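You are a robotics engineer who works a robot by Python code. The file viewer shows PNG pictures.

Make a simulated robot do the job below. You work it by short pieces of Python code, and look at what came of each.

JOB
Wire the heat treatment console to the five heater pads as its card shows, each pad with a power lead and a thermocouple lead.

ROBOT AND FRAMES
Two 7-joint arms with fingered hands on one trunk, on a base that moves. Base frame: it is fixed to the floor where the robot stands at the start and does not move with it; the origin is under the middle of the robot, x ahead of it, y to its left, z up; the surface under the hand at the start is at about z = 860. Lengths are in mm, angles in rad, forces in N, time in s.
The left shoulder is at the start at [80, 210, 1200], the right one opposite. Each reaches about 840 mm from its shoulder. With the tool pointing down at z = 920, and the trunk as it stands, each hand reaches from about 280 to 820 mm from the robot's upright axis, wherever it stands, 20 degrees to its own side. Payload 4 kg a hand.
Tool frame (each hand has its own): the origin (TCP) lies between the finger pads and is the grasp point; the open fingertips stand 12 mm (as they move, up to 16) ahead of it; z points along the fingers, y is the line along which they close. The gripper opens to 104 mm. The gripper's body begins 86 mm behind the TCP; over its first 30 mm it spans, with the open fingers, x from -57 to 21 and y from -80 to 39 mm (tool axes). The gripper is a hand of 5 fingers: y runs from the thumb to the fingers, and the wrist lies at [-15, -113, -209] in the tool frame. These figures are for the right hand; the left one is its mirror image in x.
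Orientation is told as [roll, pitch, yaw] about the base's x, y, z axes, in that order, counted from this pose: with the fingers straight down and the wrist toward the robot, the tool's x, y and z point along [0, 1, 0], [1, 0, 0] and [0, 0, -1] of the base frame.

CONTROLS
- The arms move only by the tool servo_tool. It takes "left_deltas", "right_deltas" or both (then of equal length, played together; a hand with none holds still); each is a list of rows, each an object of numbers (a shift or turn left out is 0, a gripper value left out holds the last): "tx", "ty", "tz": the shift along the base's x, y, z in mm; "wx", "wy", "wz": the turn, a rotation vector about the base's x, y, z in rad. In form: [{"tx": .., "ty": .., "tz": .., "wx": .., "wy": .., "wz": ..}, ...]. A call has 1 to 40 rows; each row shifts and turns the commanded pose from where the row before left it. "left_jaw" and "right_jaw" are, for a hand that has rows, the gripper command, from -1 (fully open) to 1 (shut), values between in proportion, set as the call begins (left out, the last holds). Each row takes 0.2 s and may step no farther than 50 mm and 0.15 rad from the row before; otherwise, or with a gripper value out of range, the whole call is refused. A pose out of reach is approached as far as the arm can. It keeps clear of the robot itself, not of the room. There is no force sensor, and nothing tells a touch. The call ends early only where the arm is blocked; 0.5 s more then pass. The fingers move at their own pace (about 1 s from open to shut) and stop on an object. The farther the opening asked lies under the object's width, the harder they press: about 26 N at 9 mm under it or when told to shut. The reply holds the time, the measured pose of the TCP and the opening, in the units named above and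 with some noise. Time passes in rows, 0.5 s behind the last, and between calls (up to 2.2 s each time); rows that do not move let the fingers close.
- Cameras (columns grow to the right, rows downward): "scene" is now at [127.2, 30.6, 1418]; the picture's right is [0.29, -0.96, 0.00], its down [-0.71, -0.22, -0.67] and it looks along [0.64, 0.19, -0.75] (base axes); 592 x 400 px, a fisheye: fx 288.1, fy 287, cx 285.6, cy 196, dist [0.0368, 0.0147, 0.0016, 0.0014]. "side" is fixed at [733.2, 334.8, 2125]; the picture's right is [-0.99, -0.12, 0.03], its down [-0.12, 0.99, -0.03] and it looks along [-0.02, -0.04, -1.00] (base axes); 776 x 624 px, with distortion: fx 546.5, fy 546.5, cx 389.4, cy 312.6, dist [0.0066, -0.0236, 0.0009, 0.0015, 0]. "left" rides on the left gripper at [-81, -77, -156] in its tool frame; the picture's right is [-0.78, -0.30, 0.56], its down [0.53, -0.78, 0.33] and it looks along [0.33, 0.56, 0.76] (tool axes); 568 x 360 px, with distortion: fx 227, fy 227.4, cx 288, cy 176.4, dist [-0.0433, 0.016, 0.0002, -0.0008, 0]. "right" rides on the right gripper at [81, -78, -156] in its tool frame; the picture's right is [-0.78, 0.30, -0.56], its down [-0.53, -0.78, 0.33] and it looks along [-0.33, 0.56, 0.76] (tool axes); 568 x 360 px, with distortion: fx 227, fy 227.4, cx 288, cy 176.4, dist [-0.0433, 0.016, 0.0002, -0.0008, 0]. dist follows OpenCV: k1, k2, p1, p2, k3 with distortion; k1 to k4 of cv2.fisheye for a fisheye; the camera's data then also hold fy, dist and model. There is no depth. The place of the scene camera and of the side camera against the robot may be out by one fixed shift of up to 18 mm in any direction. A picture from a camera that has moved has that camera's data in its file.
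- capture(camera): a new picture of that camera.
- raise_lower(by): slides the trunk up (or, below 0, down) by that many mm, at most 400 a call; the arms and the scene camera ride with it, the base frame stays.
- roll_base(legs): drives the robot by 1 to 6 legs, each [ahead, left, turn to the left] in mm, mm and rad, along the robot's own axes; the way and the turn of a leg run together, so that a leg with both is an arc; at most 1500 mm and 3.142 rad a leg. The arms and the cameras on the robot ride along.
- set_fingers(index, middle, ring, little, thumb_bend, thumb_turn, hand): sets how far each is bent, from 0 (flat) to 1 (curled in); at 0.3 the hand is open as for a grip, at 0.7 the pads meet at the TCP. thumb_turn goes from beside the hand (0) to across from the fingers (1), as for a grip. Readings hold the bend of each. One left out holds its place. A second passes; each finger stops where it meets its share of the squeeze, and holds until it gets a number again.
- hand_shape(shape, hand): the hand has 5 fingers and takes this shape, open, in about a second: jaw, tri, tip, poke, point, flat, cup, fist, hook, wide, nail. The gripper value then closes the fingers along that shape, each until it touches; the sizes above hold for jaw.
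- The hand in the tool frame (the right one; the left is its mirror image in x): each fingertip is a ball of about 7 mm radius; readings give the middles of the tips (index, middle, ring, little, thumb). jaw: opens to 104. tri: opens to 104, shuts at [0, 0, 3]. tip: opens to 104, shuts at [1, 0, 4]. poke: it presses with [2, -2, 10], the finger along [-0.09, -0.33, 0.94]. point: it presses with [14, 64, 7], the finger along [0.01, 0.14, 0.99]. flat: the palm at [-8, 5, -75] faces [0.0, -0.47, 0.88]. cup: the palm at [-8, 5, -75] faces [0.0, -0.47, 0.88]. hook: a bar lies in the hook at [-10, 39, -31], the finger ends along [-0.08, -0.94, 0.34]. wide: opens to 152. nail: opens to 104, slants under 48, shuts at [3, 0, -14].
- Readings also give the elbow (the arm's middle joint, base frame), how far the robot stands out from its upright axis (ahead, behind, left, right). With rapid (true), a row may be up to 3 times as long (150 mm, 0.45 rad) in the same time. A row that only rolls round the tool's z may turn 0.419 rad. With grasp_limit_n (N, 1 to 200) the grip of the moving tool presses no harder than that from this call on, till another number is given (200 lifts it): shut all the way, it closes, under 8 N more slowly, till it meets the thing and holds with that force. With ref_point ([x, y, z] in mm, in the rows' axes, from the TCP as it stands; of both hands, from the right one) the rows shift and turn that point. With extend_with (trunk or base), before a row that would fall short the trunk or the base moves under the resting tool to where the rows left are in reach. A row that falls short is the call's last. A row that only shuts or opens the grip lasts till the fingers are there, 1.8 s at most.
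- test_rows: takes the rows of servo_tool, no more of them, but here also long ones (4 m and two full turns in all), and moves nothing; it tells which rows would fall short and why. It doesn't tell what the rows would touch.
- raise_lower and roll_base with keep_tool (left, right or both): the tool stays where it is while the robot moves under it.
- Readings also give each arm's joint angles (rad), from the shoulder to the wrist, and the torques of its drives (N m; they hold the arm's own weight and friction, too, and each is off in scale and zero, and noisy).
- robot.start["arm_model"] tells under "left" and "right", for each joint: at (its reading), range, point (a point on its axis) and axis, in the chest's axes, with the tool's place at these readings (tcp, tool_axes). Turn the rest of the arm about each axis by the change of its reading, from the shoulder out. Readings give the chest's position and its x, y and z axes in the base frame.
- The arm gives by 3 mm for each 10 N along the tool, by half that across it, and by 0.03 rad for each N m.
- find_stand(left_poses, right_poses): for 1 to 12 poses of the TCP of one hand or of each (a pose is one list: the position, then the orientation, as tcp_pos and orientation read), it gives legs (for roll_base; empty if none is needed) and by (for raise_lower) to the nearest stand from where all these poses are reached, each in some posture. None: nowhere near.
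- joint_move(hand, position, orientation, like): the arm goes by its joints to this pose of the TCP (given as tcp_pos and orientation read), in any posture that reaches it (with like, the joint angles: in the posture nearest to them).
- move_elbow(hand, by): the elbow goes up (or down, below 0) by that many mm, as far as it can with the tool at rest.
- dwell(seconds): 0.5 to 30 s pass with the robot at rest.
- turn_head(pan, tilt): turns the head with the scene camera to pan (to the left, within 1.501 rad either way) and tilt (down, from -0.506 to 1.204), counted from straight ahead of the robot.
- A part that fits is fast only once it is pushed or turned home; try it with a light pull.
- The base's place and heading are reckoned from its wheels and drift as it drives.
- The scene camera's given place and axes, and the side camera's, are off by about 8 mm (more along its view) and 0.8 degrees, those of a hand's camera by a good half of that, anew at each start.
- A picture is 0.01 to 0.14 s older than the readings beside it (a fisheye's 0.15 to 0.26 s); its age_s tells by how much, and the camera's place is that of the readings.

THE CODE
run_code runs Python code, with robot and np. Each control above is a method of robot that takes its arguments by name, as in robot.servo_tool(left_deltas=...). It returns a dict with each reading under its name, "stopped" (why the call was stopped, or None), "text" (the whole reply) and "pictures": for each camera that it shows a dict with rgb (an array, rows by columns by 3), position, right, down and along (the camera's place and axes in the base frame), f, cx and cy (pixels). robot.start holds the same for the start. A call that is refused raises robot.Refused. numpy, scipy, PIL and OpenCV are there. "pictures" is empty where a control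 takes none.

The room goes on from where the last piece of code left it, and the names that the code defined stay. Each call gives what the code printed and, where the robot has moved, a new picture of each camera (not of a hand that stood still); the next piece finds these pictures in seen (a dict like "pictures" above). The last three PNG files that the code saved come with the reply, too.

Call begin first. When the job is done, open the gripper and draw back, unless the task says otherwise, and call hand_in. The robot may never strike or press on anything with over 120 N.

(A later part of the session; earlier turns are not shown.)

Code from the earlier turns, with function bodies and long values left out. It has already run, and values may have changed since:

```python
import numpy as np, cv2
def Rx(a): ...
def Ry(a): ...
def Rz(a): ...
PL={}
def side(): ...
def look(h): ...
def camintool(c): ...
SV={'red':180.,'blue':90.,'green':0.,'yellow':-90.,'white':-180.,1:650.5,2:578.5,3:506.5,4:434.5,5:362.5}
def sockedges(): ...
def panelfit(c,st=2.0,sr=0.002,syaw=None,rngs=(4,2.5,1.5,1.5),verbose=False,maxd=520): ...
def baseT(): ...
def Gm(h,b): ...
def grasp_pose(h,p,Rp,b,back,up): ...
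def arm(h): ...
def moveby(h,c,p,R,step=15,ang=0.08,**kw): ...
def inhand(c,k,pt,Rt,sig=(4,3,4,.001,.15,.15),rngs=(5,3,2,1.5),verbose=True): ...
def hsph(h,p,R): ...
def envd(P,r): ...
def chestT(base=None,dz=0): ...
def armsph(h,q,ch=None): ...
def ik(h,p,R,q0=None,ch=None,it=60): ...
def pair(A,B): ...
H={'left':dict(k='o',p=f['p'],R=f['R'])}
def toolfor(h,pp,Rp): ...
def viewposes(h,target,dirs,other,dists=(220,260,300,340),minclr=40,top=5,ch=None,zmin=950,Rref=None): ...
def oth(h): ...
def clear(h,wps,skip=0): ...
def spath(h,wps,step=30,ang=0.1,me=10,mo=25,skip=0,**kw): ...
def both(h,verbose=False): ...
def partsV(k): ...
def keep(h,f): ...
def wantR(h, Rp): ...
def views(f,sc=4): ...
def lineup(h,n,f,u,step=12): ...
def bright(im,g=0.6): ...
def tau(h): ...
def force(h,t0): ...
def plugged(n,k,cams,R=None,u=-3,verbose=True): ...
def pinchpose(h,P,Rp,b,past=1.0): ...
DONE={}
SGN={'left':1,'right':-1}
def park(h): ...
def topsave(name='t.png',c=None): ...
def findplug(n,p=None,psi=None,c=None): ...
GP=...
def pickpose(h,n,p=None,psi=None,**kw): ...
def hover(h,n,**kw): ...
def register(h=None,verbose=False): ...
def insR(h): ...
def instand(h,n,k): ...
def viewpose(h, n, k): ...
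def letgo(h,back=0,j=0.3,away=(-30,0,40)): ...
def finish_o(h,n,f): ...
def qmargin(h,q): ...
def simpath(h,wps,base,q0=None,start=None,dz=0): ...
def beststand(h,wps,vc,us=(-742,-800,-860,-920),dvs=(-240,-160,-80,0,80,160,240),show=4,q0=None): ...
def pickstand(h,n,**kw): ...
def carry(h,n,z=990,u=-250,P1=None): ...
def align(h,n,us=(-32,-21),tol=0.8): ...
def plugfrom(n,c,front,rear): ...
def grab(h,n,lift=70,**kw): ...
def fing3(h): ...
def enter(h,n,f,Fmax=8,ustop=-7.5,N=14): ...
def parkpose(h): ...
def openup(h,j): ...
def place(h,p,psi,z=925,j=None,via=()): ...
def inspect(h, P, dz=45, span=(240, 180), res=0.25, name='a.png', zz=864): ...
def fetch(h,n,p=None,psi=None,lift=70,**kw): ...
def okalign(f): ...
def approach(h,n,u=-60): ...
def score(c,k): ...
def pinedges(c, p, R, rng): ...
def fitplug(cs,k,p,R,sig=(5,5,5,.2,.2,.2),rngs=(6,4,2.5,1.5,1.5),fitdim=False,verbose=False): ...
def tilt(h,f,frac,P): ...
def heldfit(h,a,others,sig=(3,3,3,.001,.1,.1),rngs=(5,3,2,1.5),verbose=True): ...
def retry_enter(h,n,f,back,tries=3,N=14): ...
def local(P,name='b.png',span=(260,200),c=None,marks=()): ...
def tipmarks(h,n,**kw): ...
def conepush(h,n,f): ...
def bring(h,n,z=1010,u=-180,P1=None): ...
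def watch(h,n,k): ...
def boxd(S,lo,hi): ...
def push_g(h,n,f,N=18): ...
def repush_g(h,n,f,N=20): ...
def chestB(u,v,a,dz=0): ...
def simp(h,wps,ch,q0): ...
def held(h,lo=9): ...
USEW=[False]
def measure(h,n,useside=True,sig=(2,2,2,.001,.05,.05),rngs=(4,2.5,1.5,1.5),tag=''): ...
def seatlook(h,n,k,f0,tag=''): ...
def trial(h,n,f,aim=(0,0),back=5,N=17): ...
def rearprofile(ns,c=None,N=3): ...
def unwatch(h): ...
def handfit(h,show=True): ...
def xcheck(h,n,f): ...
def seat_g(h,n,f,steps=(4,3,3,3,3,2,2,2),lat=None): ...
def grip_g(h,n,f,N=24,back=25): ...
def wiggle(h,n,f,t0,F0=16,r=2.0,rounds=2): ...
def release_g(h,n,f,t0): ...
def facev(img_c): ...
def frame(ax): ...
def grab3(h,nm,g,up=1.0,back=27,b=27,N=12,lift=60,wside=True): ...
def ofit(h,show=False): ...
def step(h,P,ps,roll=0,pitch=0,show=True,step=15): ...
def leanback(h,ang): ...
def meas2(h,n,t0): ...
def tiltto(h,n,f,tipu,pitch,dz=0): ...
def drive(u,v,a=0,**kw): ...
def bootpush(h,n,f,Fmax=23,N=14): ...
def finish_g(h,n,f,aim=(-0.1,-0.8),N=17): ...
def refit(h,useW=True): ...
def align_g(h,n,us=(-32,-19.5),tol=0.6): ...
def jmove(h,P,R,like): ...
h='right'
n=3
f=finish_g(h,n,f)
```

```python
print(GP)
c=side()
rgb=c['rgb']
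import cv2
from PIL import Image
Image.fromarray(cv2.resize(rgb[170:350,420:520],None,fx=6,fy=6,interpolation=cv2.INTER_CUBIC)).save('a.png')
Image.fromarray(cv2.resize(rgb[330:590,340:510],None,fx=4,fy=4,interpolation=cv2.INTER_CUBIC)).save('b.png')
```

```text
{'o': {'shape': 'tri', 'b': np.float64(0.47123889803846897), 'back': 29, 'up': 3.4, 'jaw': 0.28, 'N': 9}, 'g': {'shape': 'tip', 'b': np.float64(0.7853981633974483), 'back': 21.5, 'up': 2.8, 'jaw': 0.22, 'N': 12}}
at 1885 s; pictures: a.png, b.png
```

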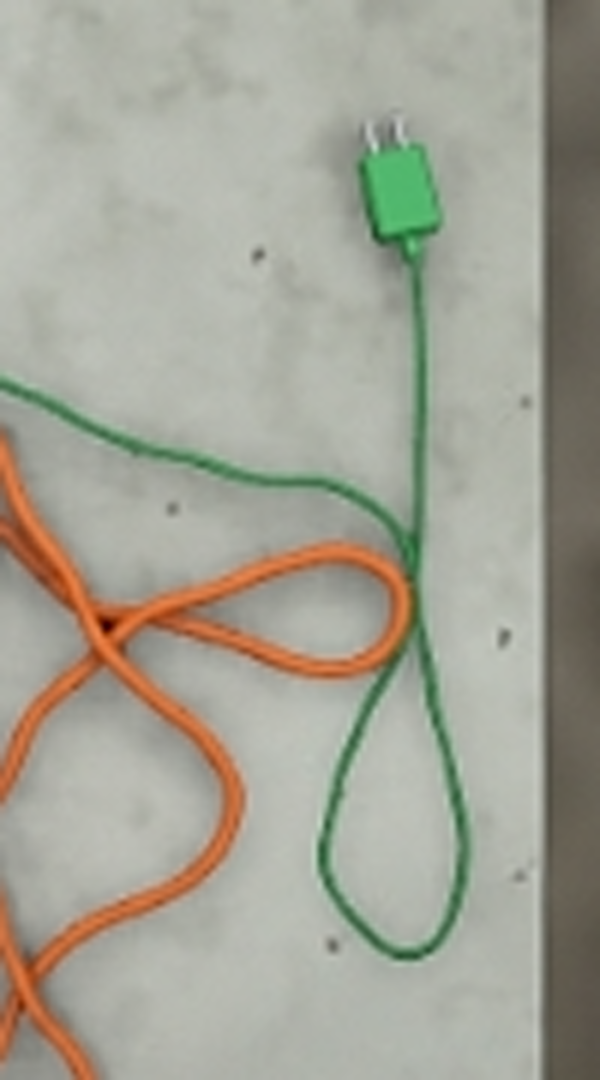

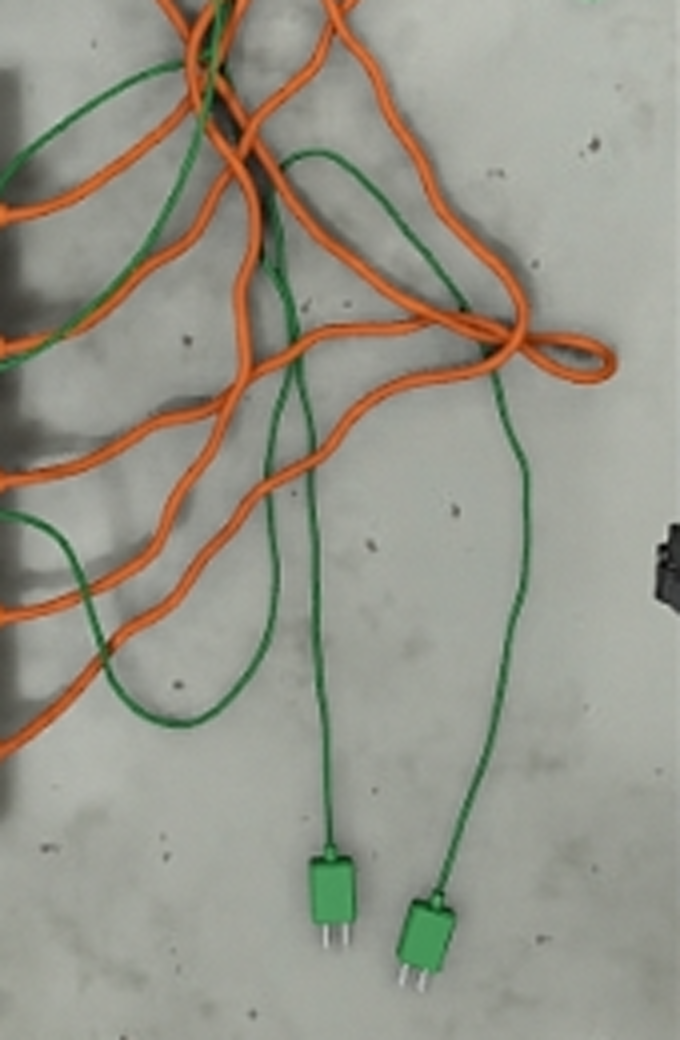

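```python
findplug('g5a',(-239,757),90); findplug('g5b',(-290,785),75)
st=pickstand('left','g5a',N=16); print(st, baseT())
```

```text
g5a at [-240.3  758.5  866.7] psi 93 [(34, 36)] 0.12
g5b at [-287.1  783.1  866.7] psi 73 [(33, 36)] 0.09
  stand -800 384 margin 0.46 [ 0.79  1.27 -1.88  1.49  0.3  -1.41  0.82]
  stand -860 384 margin 0.57 [ 0.64  1.28 -1.81  1.21  0.35 -1.3   0.74]
(-800, np.float64(383.742413773974)) (array([-741.651,  802.047]), np.float64(0.0011908518654872814))
at 1885 s; pictures: none, as the robot has not moved
```

```python
h='left'; nm='g5a'
drive(*st); register(h)
hover(h,nm,N=16)
gp,gR=pickpose(h,nm)
local(PL[nm]['T'][0],marks=[gp+gR@[0,26,4],gp+gR@[0,-26,4]])
```

```text
base [-798.  379.] -0.00 
registered left [-0.4  6.3] 0.3 131
left q [0.822, 1.328, -1.801, 1.588, 0.346, -1.497, 0.759] elbow [-533.  825. 1134.] wrist [-350.  591. 1073.] tcp [-240.3  737.1  913.1]
at 1891 s; pictures: scene, right, left, side, b.png
```

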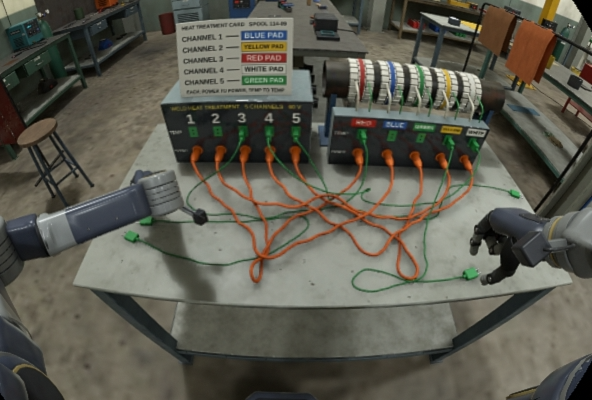

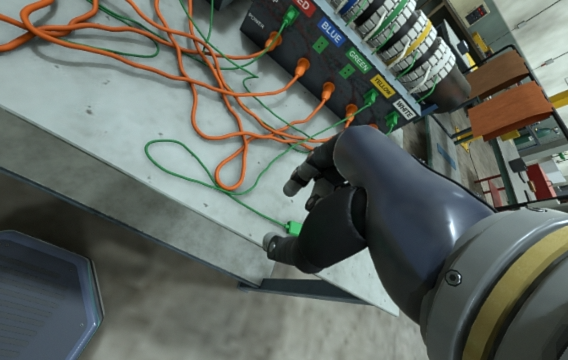

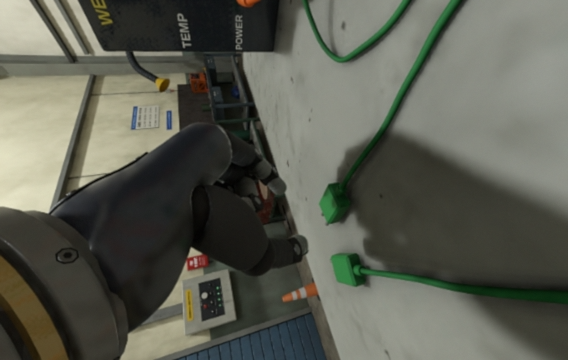

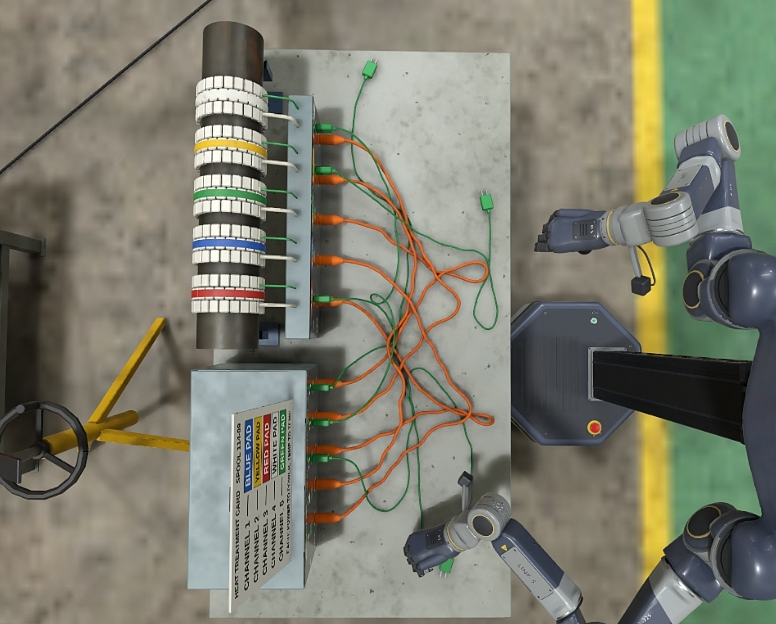

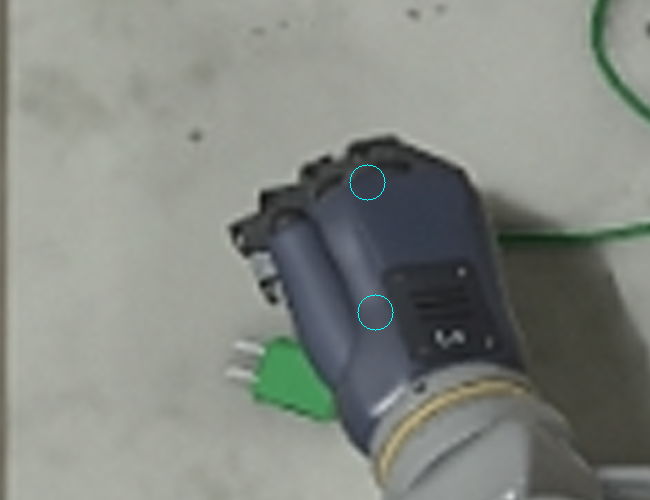

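```python
grab(h,nm,60,N=16)
```

```text
own view [-239.7  757.   866.7] 90.3 [(71, 75)] 0.18
  own view [-240.3  756.8  866.7] 91.9 [(71, 76)] 0.21
  tcp off [-0.2 -1.2  1.3] in hand [13.2 -0.4 18.8]
   tip 24.4 [0.6, 19.4, 5.3]  [0.8, -20.6, 2.3]
   tip 17.9 [-2.0, 17.0, 5.2]  [-0.9, -18.9, 2.8]
at 1897 s; pictures: scene, left, side, a.png
```

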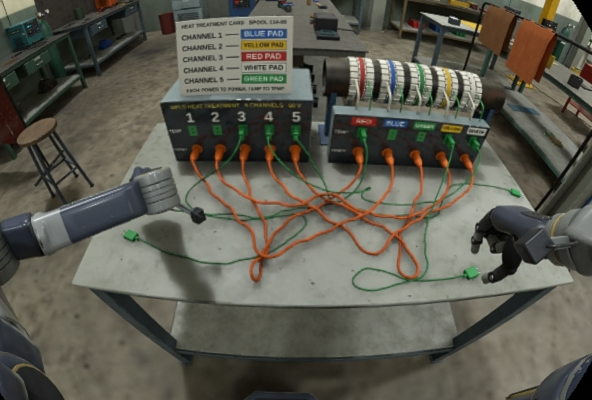

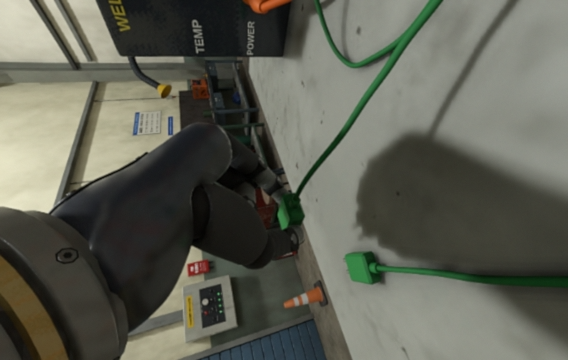

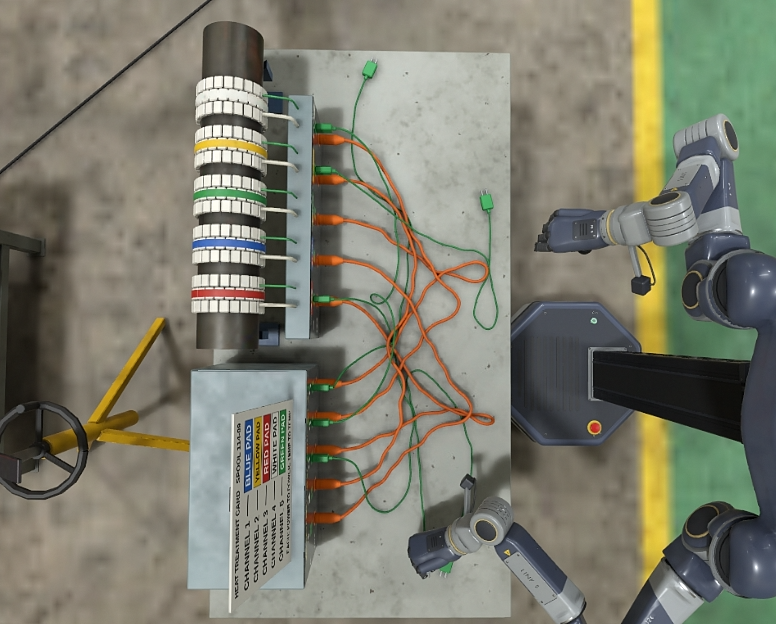

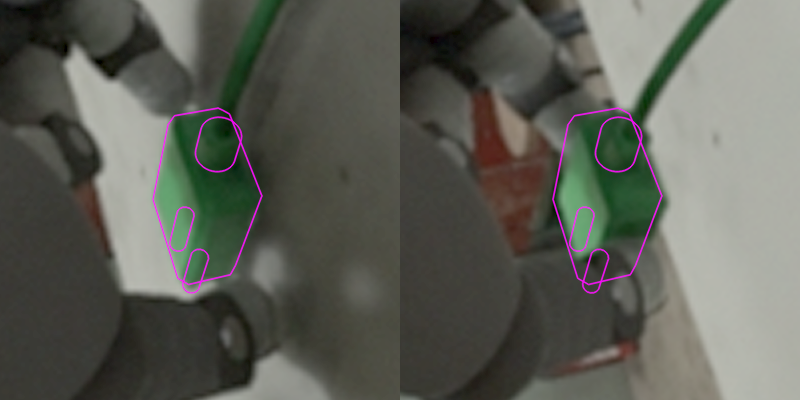

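```python
print(H[h]['p'].round(1),H[h]['R'].round(2))
c=look(h); ct=camintool(c)
Hs=dict(H[h])
handfit(h)
print(H[h]['p'].round(1),H[h]['R'].round(2))
Image.fromarray(bright(cv2.resize(c['rgb'][160:270,235:345],None,fx=7,fy=7,interpolation=cv2.INTER_CUBIC))).save('b.png')
```

```text
[13.2 -0.4 18.8] [[ 0.71 -0.02  0.7 ]
 [-0.03 -1.    0.  ]
 [ 0.7  -0.03 -0.71]]
fit [(46, 76)] med 0.09 sd [1.678 1.065 0.576 0.018 0.012 0.029] shift [ 0.678 -1.236 -1.318  0.048 -0.014 -0.024]
[13.   0.  20.1] [ 0.72 -0.01  0.69] tips in plug [array([-21.3, -16.8,   1.2]), array([-21.9,  19.2,   1.8])]
[13.   0.  20.1] [[ 0.72  0.03  0.69]
 [-0.01 -1.    0.05]
 [ 0.69 -0.04 -0.72]]
at 1897 s; pictures: b.png
```

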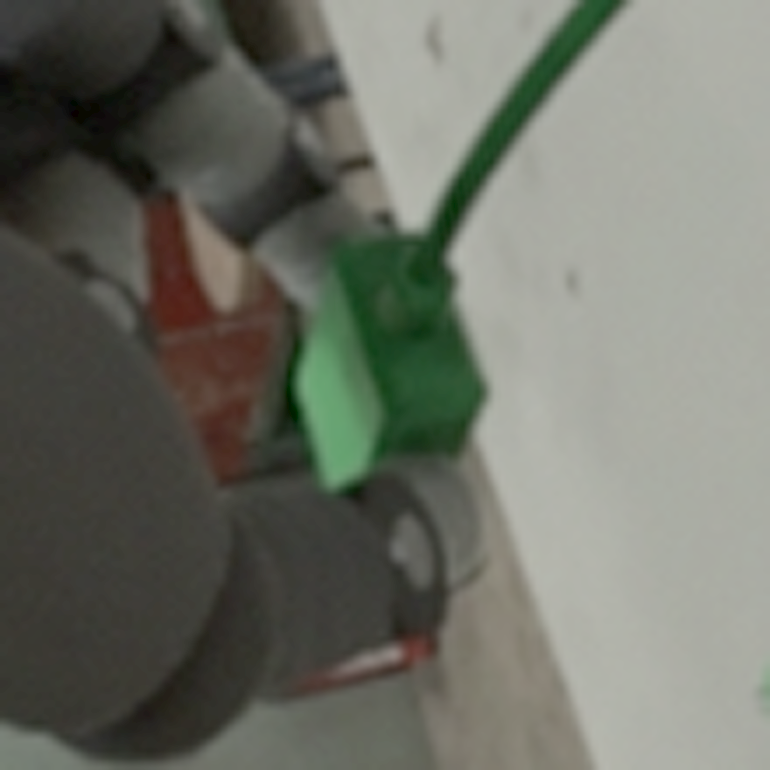

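```python
step(h,(-235,790,960),90,pitch=10,show=False)
drive(-800,baseT()[0][1]+170); held(h); handfit(h)
topsave()
```

```text
fit [(55, 77)] med 0.08 sd [1.488 0.901 0.493 0.018 0.011 0.027] shift [-4.585  1.28   1.178 -0.02   0.011 -0.021]
[10.4 -1.9 16.2] [0.71 0.01 0.7 ] tips in plug [array([-16.3, -19.2,  -0.3]), array([-17.7,  16.8,   1. ])]
base [-801.  558.] -0.01 
fit [(65, 71)] med 0.26 sd [1.656 0.851 0.526 0.019 0.013 0.015] shift [ 1.299 -3.349 -0.791 -0.013 -0.006 -0.283]
[10.1  7.1 17.2] [0.68 0.29 0.67] tips in plug [array([-13.5, -14.5,   0.3]), array([-24.8,  19.7,   2.1])]
at 1901 s; pictures: scene, right, left, side, b.png, t.png
```

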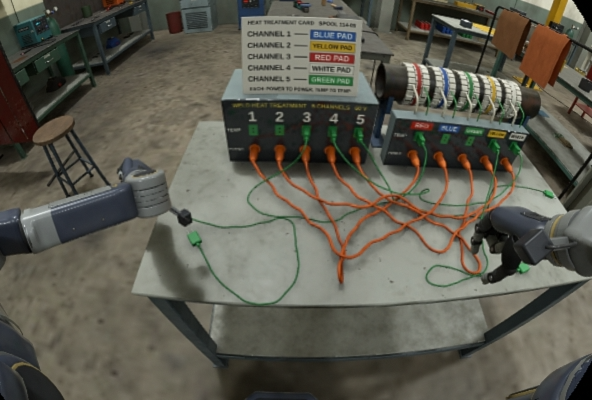

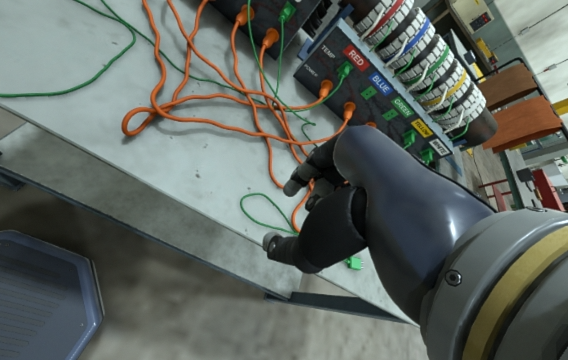

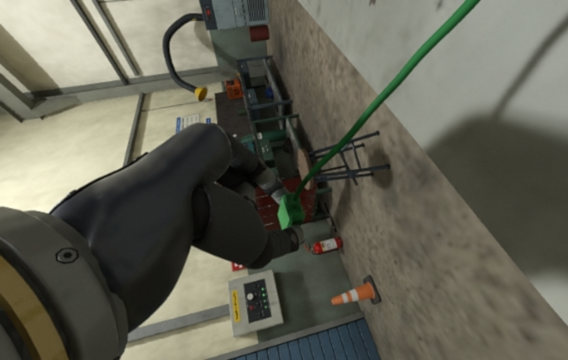

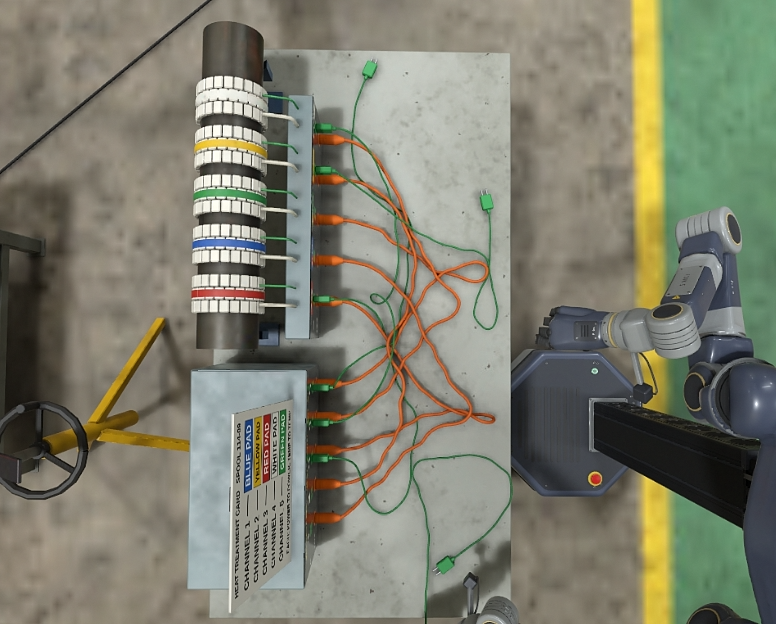

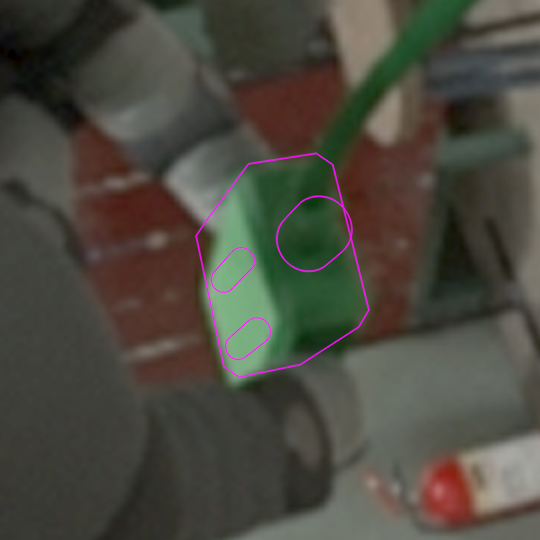

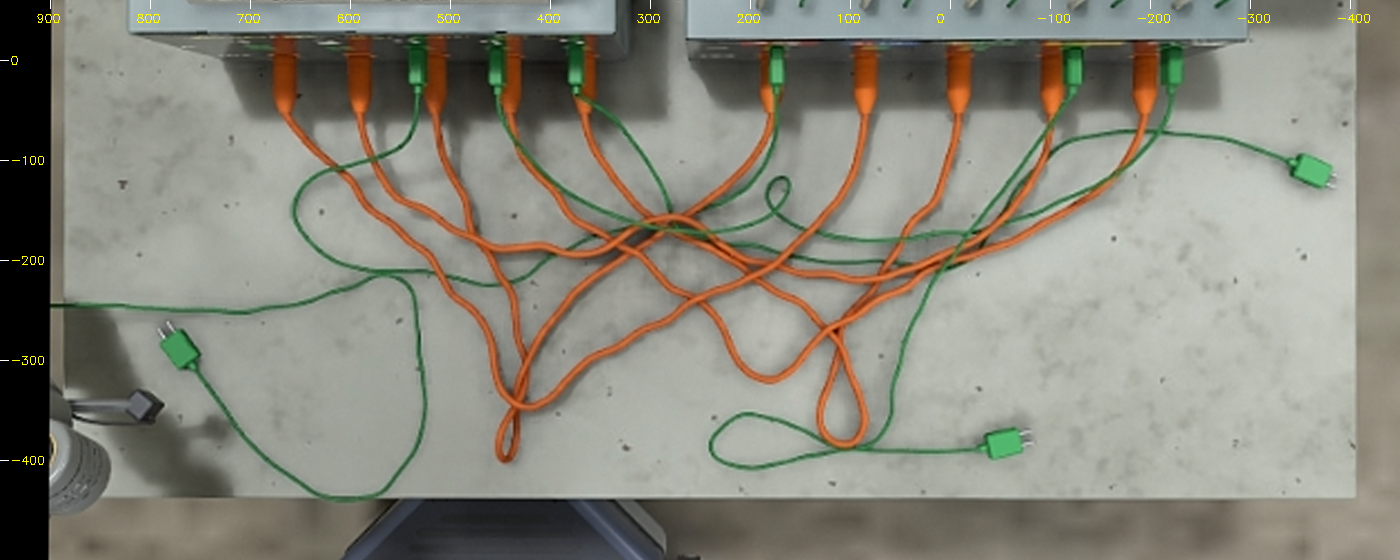

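```python
H[h]['p']=np.array([12.5,-0.3,18.7]); H[h]['R']=Hs['R'].copy()
def step2(h,P,ps,roll=0,pitch=0,stp=15):
    spath(h,[toolfor(h,np.array(P,float),Rz(np.radians(ps))@Ry(np.radians(-pitch))@Rx(np.radians(roll)))],stp,0.06); held(h)
step2(h,(-215,900,1130),60,pitch=15)
step2(h,(-170,858,1190),0,pitch=15)
arm(h); fing3(h); topsave()
```

```text
left q [1.201, 1.524, -1.133, 1.44, 2.058, -0.99, -1.836] elbow [-627. 1057. 1181.] wrist [-367.  977. 1310.] tcp [-194.7  859.8 1190. ]
   tip 18.0 [-2.0, 17.0, 5.2]  [-0.8, -19.1, 2.8]
at 1909 s; pictures: scene, left, side, t.png
```

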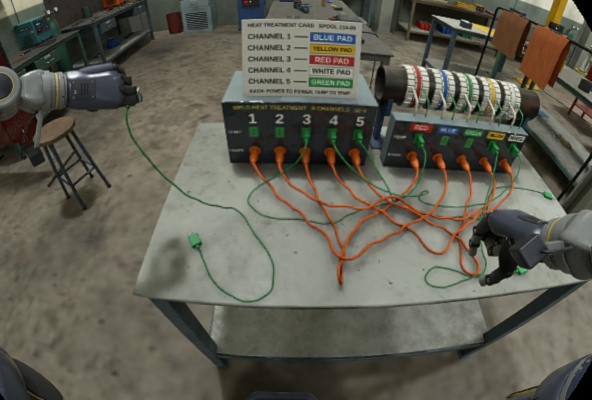

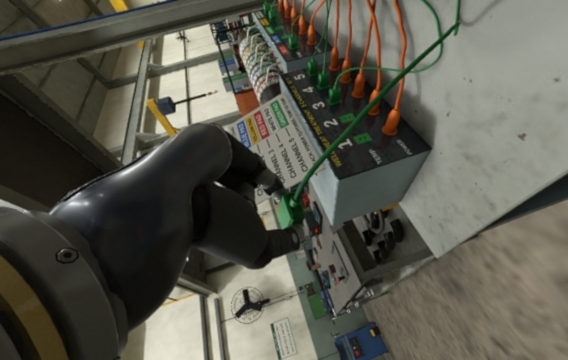

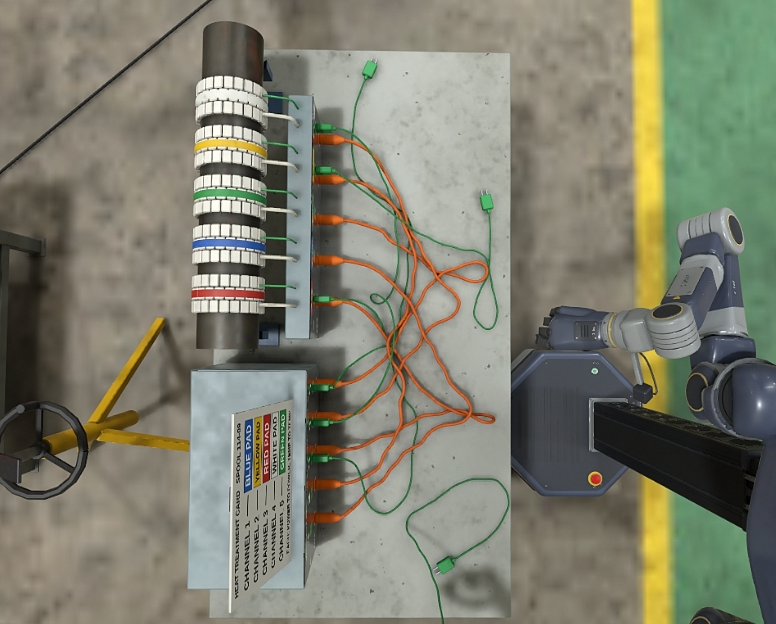

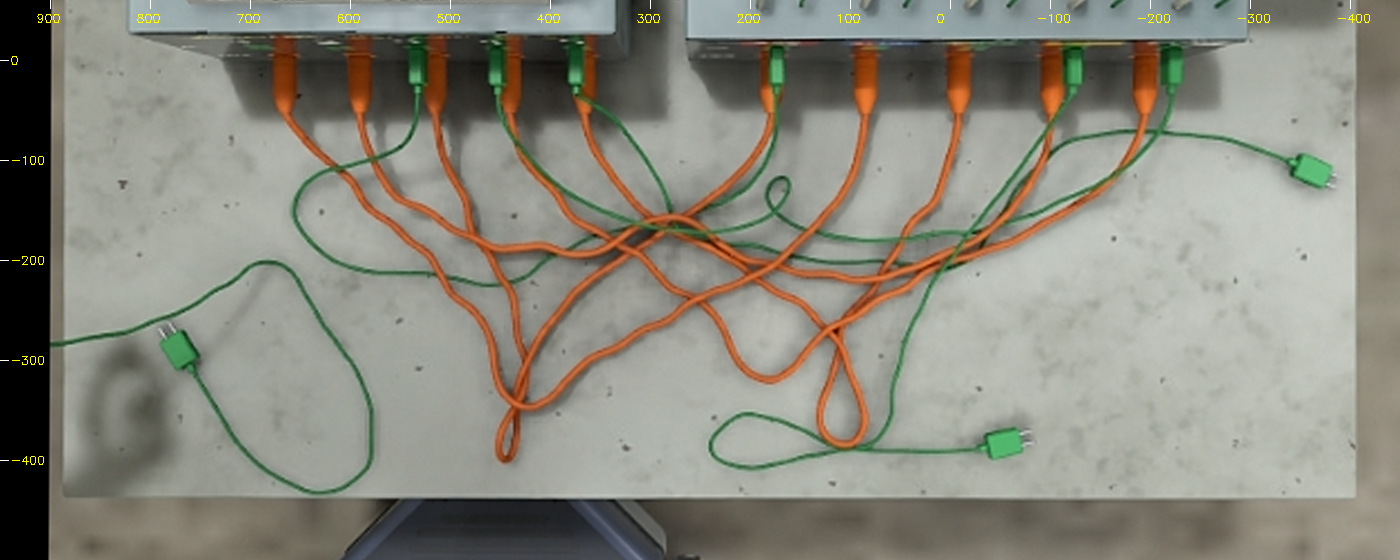

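```python
drive(-800,130); held(h); fing3(h); topsave()
```

```text
base [-800.  119.] -0.01 
   tip 18.0 [-2.0, 17.0, 5.2]  [0.2, -18.9, 1.8]
at 1913 s; pictures: scene, right, left, side, t.png
```

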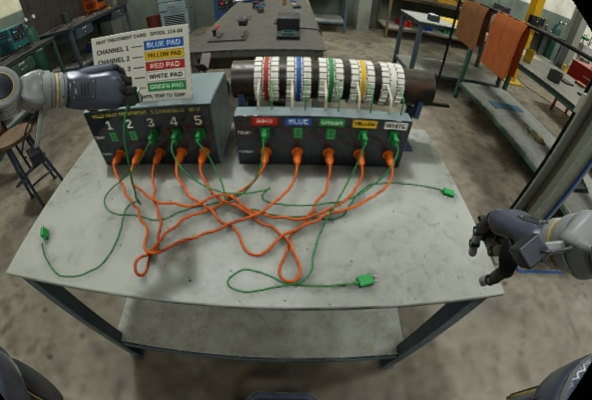

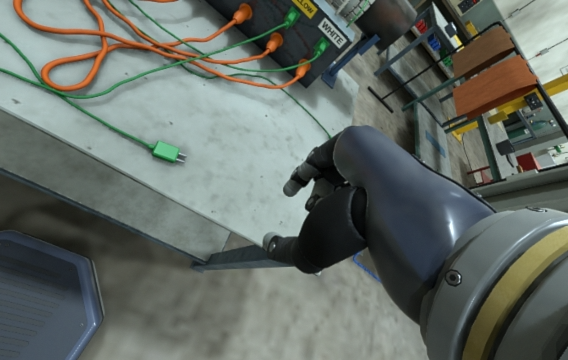

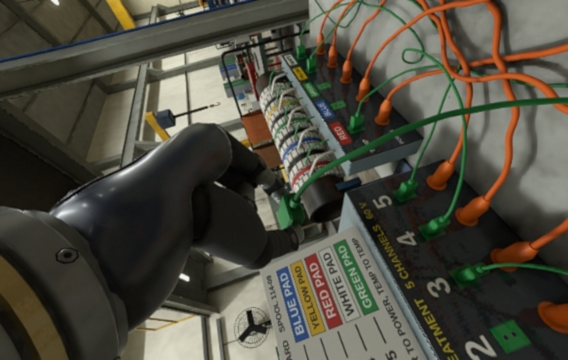

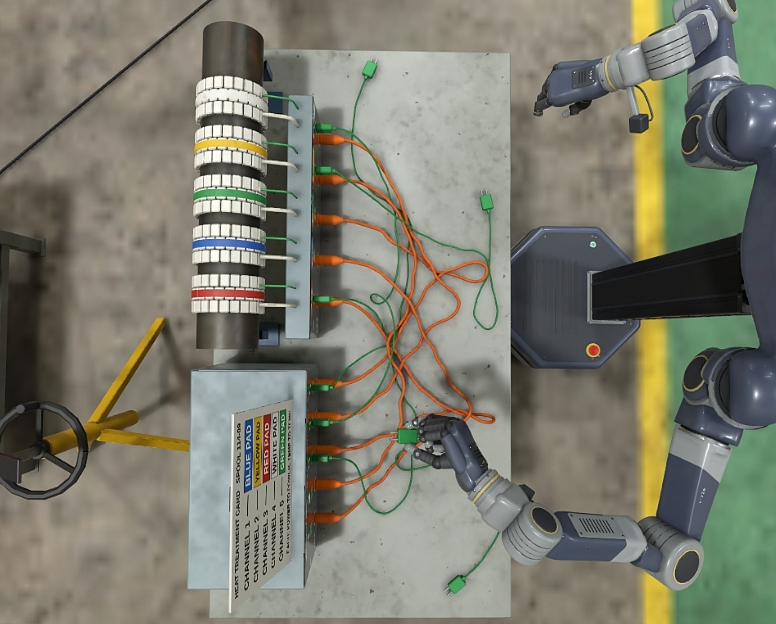

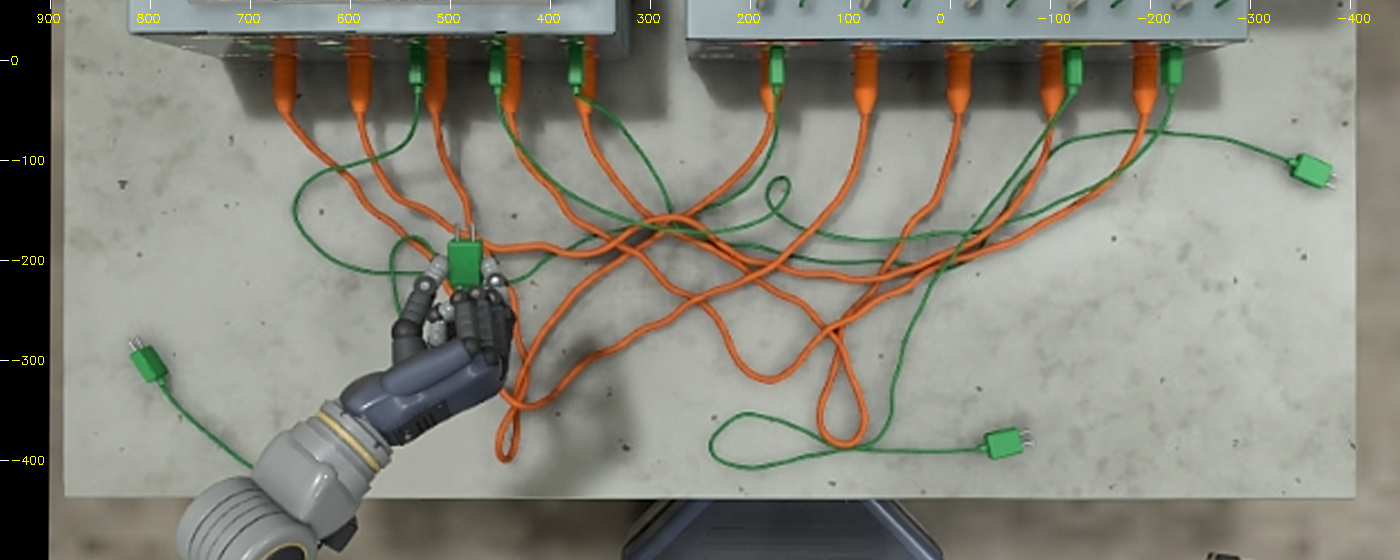

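```python
step2(h,(-200,415,1100),-20,pitch=10)
drive(-800,-210); held(h); fing3(h); topsave()
```

```text
base [-802. -215.] -0.01 
   tip 18.5 [-2.0, 17.0, 5.2]  [0.2, -18.9, 1.8]
at 1918 s; pictures: scene, right, left, side, t.png
```

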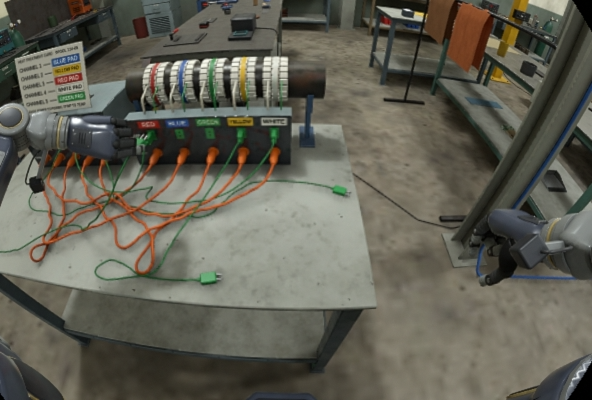

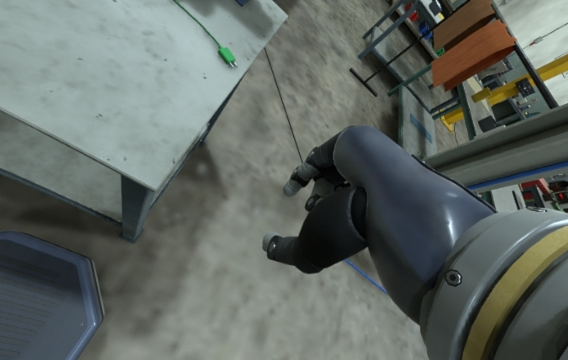

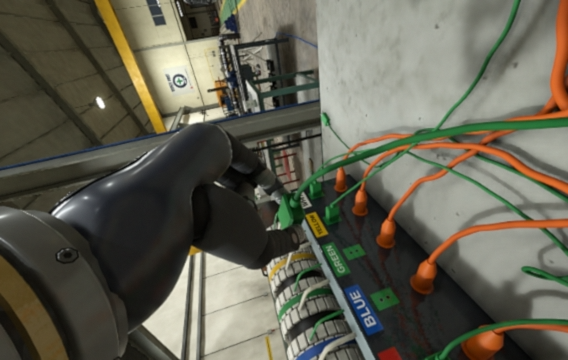

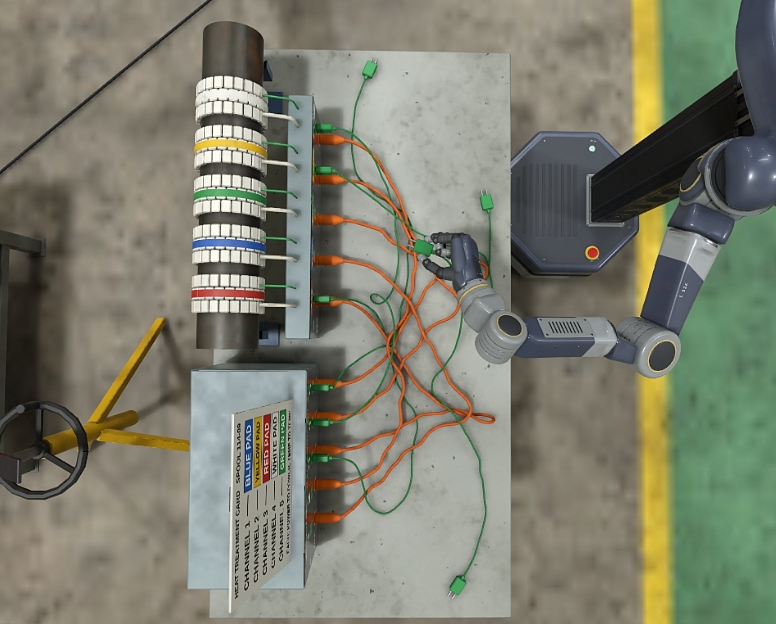

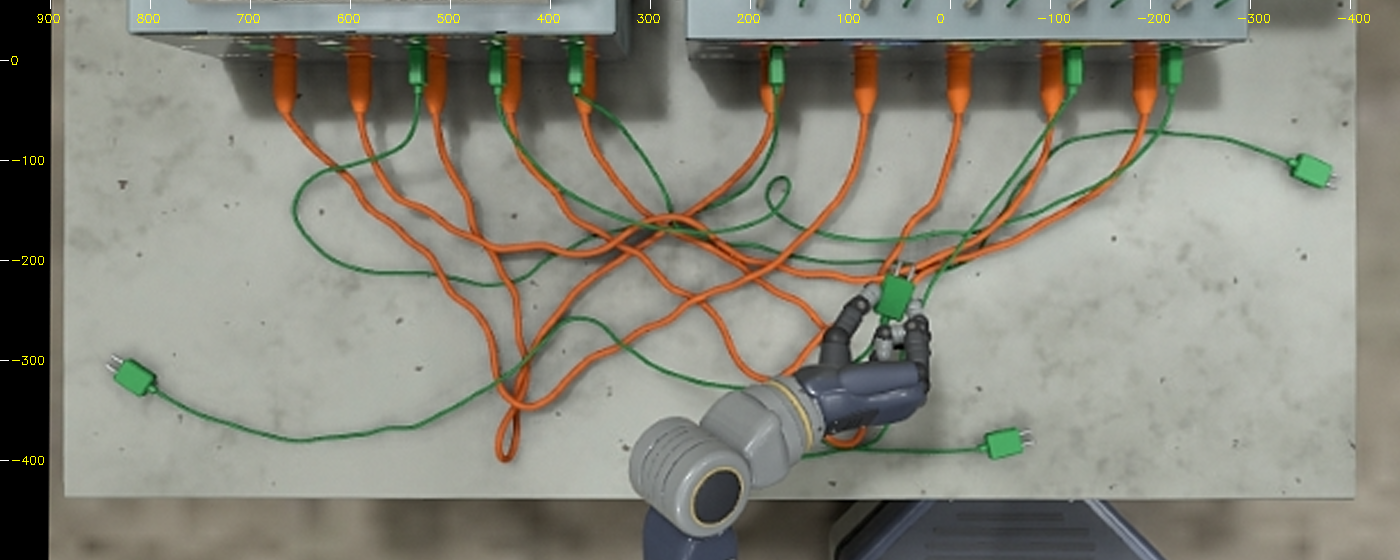

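```python
n='blue'
drive(-742,SV[n]-SGN[h]*300,keep_tool=h); register(h)
step2(h,(-170,SV[n],1060),0,roll=45)
step2(h,(-140,SV[n],1010),0,roll=90)
arm(h); handfit(h)
```

```text
base [-740. -209.] -0.02 
registered left [-2.5  9. ] 4.2 213
left q [0.572, 1.698, -1.967, 1.665, 0.822, -1.531, -1.103] elbow [-415.  179. 1250.] wrist [-298.  -74. 1131.] tcp [-161.9   87.3 1008.7]
fit [(57, 78)] med 0.10 sd [1.4   0.842 0.5   0.019 0.011 0.026] shift [-4.186  1.867  0.503  0.058 -0.032 -0.032]
[10.2 -2.8 15. ] [0.73 0.   0.68] tips in plug [array([-15.6, -19.8,   0.1]), array([-16.3,  16.3,   1.8])]
at 1928 s; pictures: scene, right, left, side, b.png
```

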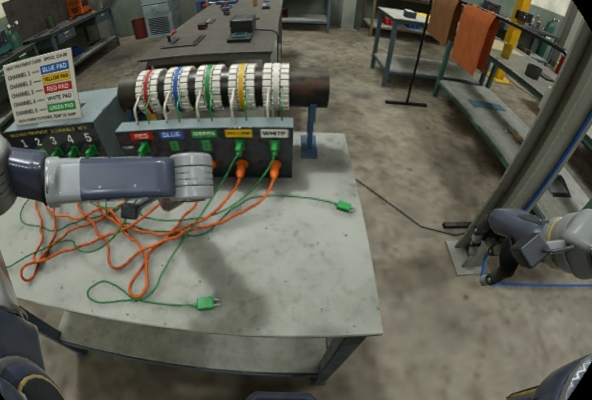

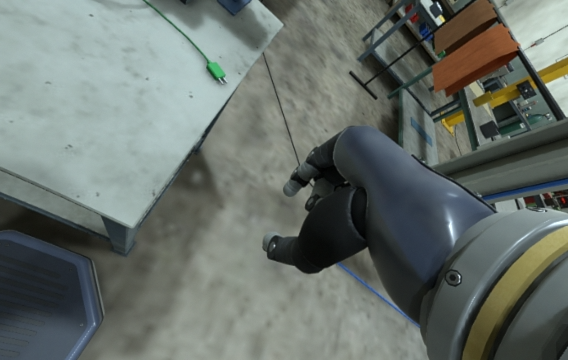

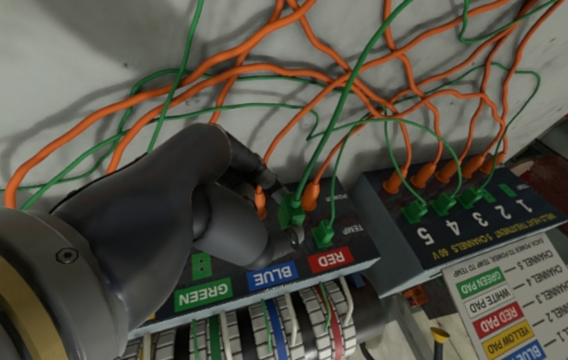

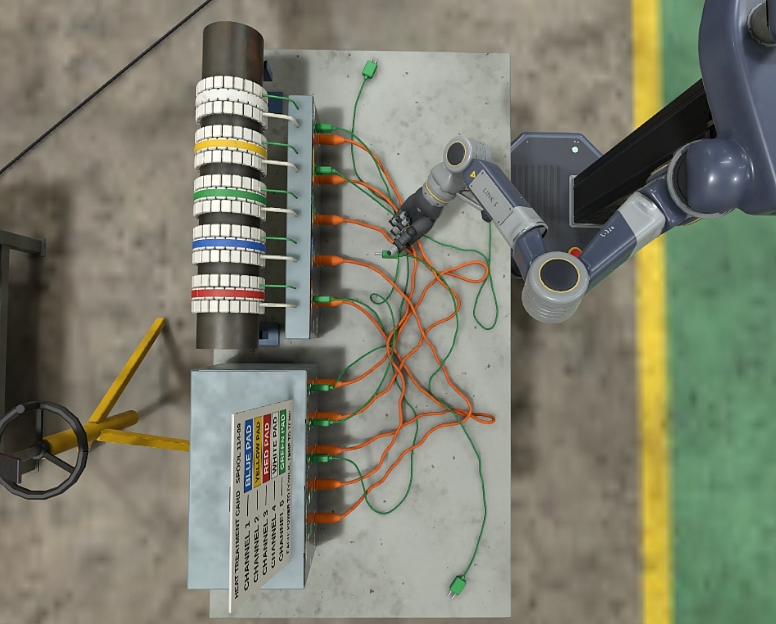

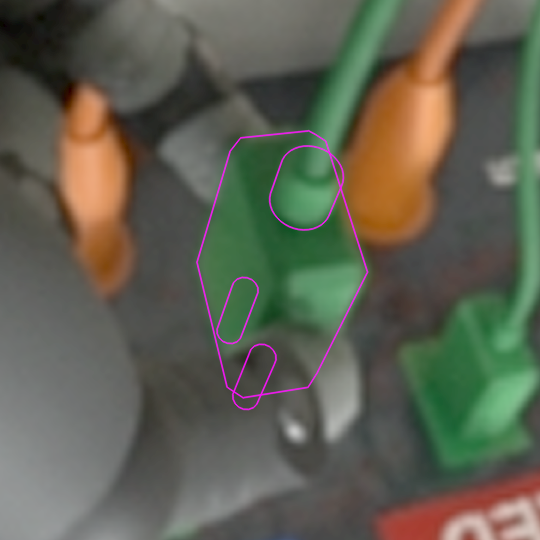

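```python
approach(h,n); watch(oth(h),n,'g'); g=refit(h); USEW[0]=True; f=align_g(h,n)
```

```text
panelfit: nothing
registered left [-1.9 -0.9] 1.2 310
left q [0.435, 1.562, -1.977, 1.241, 0.782, -1.332, -1.206] elbow [-391.  142. 1213.] wrist [-213.  -70. 1098.] tcp [-77.3  87.6 973.5]
313 55 19 [12.1 -1.6 19.2] [ 0.72 -0.05  0.69] [1.   0.01 0.05] [(53, 77), (24, 30), (36, 59)] 0.21
308 55 12 [12.1 -1.5 19.1] [ 0.72 -0.04  0.69] [1.   0.01 0.04] [(53, 77), (24, 30), (35, 59)] 0.21
291 45 12 [12.3 -1.7 19. ] [ 0.73 -0.06  0.68] [ 1.   -0.    0.06] [(55, 78), (24, 30), (35, 59)] 0.24
289 45 19 [12.3 -1.7 19. ] [ 0.73 -0.06  0.68] [ 1.   -0.    0.06] [(54, 78), (23, 30), (35, 59)] 0.24
tips in plug [array([-19.6, -16.6,   1.8]), array([-20.5,  17.7,   3.7])]
 face [-54.6   4.5   0.4] tip [-39.7   4.5   1.4] ang [-4.6 -3.8 -0.1] in hand [12.3 -1.7 19.2] [ 0.732 -0.064  0.678] tcp [-76.7  88.8 973.6] [(55, 78), (35, 59), (25, 30)] 0.23 w 18.7
 face [-31.6   0.3   0.7] tip [-16.6   0.1   0.5] ang [-0.5  0.9 -0.5] in hand [12.5 -1.9 18.8] [ 0.745 -0.05   0.666] tcp [-53.6  84.8 974.9] [(52, 78), (28, 63), (29, 31)] 0.21 w 18.3
 face [-18.2   0.1  -2.1] tip [-3.2 -0.3 -2.4] ang [-0.7  1.3 -1.8] in hand [13.1  0.2 20.1] [ 0.761 -0.027  0.648] tcp [-41.3  84.  973.8] [(49, 77), (23, 65), (29, 31)] 0.32 w 18.0
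{'shift': array([ 2.761,  0.856, -4.15 ,  0.001, -0.   , -0.001]), 'used': ['redg', 'blueg', 'greeng'], 'med': np.float64(0.24708580743268138), 'n': 53}
own+side [-19.7  -0.5  -1.2] [-4.7 -0.8 -1.9] [ 0.8  2.5 -1.1] [(47, 77), (27, 31)] 0.24
own+watch [-17.6   0.8  -3.7] [-2.7  0.5 -4.8] [ 0.7  4.  -1.2] [(49, 76), (24, 65)] 0.28
watch+side [-18.3  -1.4  -3.5] [-3.3 -1.8 -4.2] [ 0.4  2.4 -1.7] [(23, 65), (27, 31)] 0.17
all [-18.    0.3  -2.6] [-3.  -0.1 -3.2] [-1.   2.1 -1.7] [(48, 77), (22, 65), (29, 31)] 0.29
at 1940 s; pictures: scene, right, left, side, a.png
```

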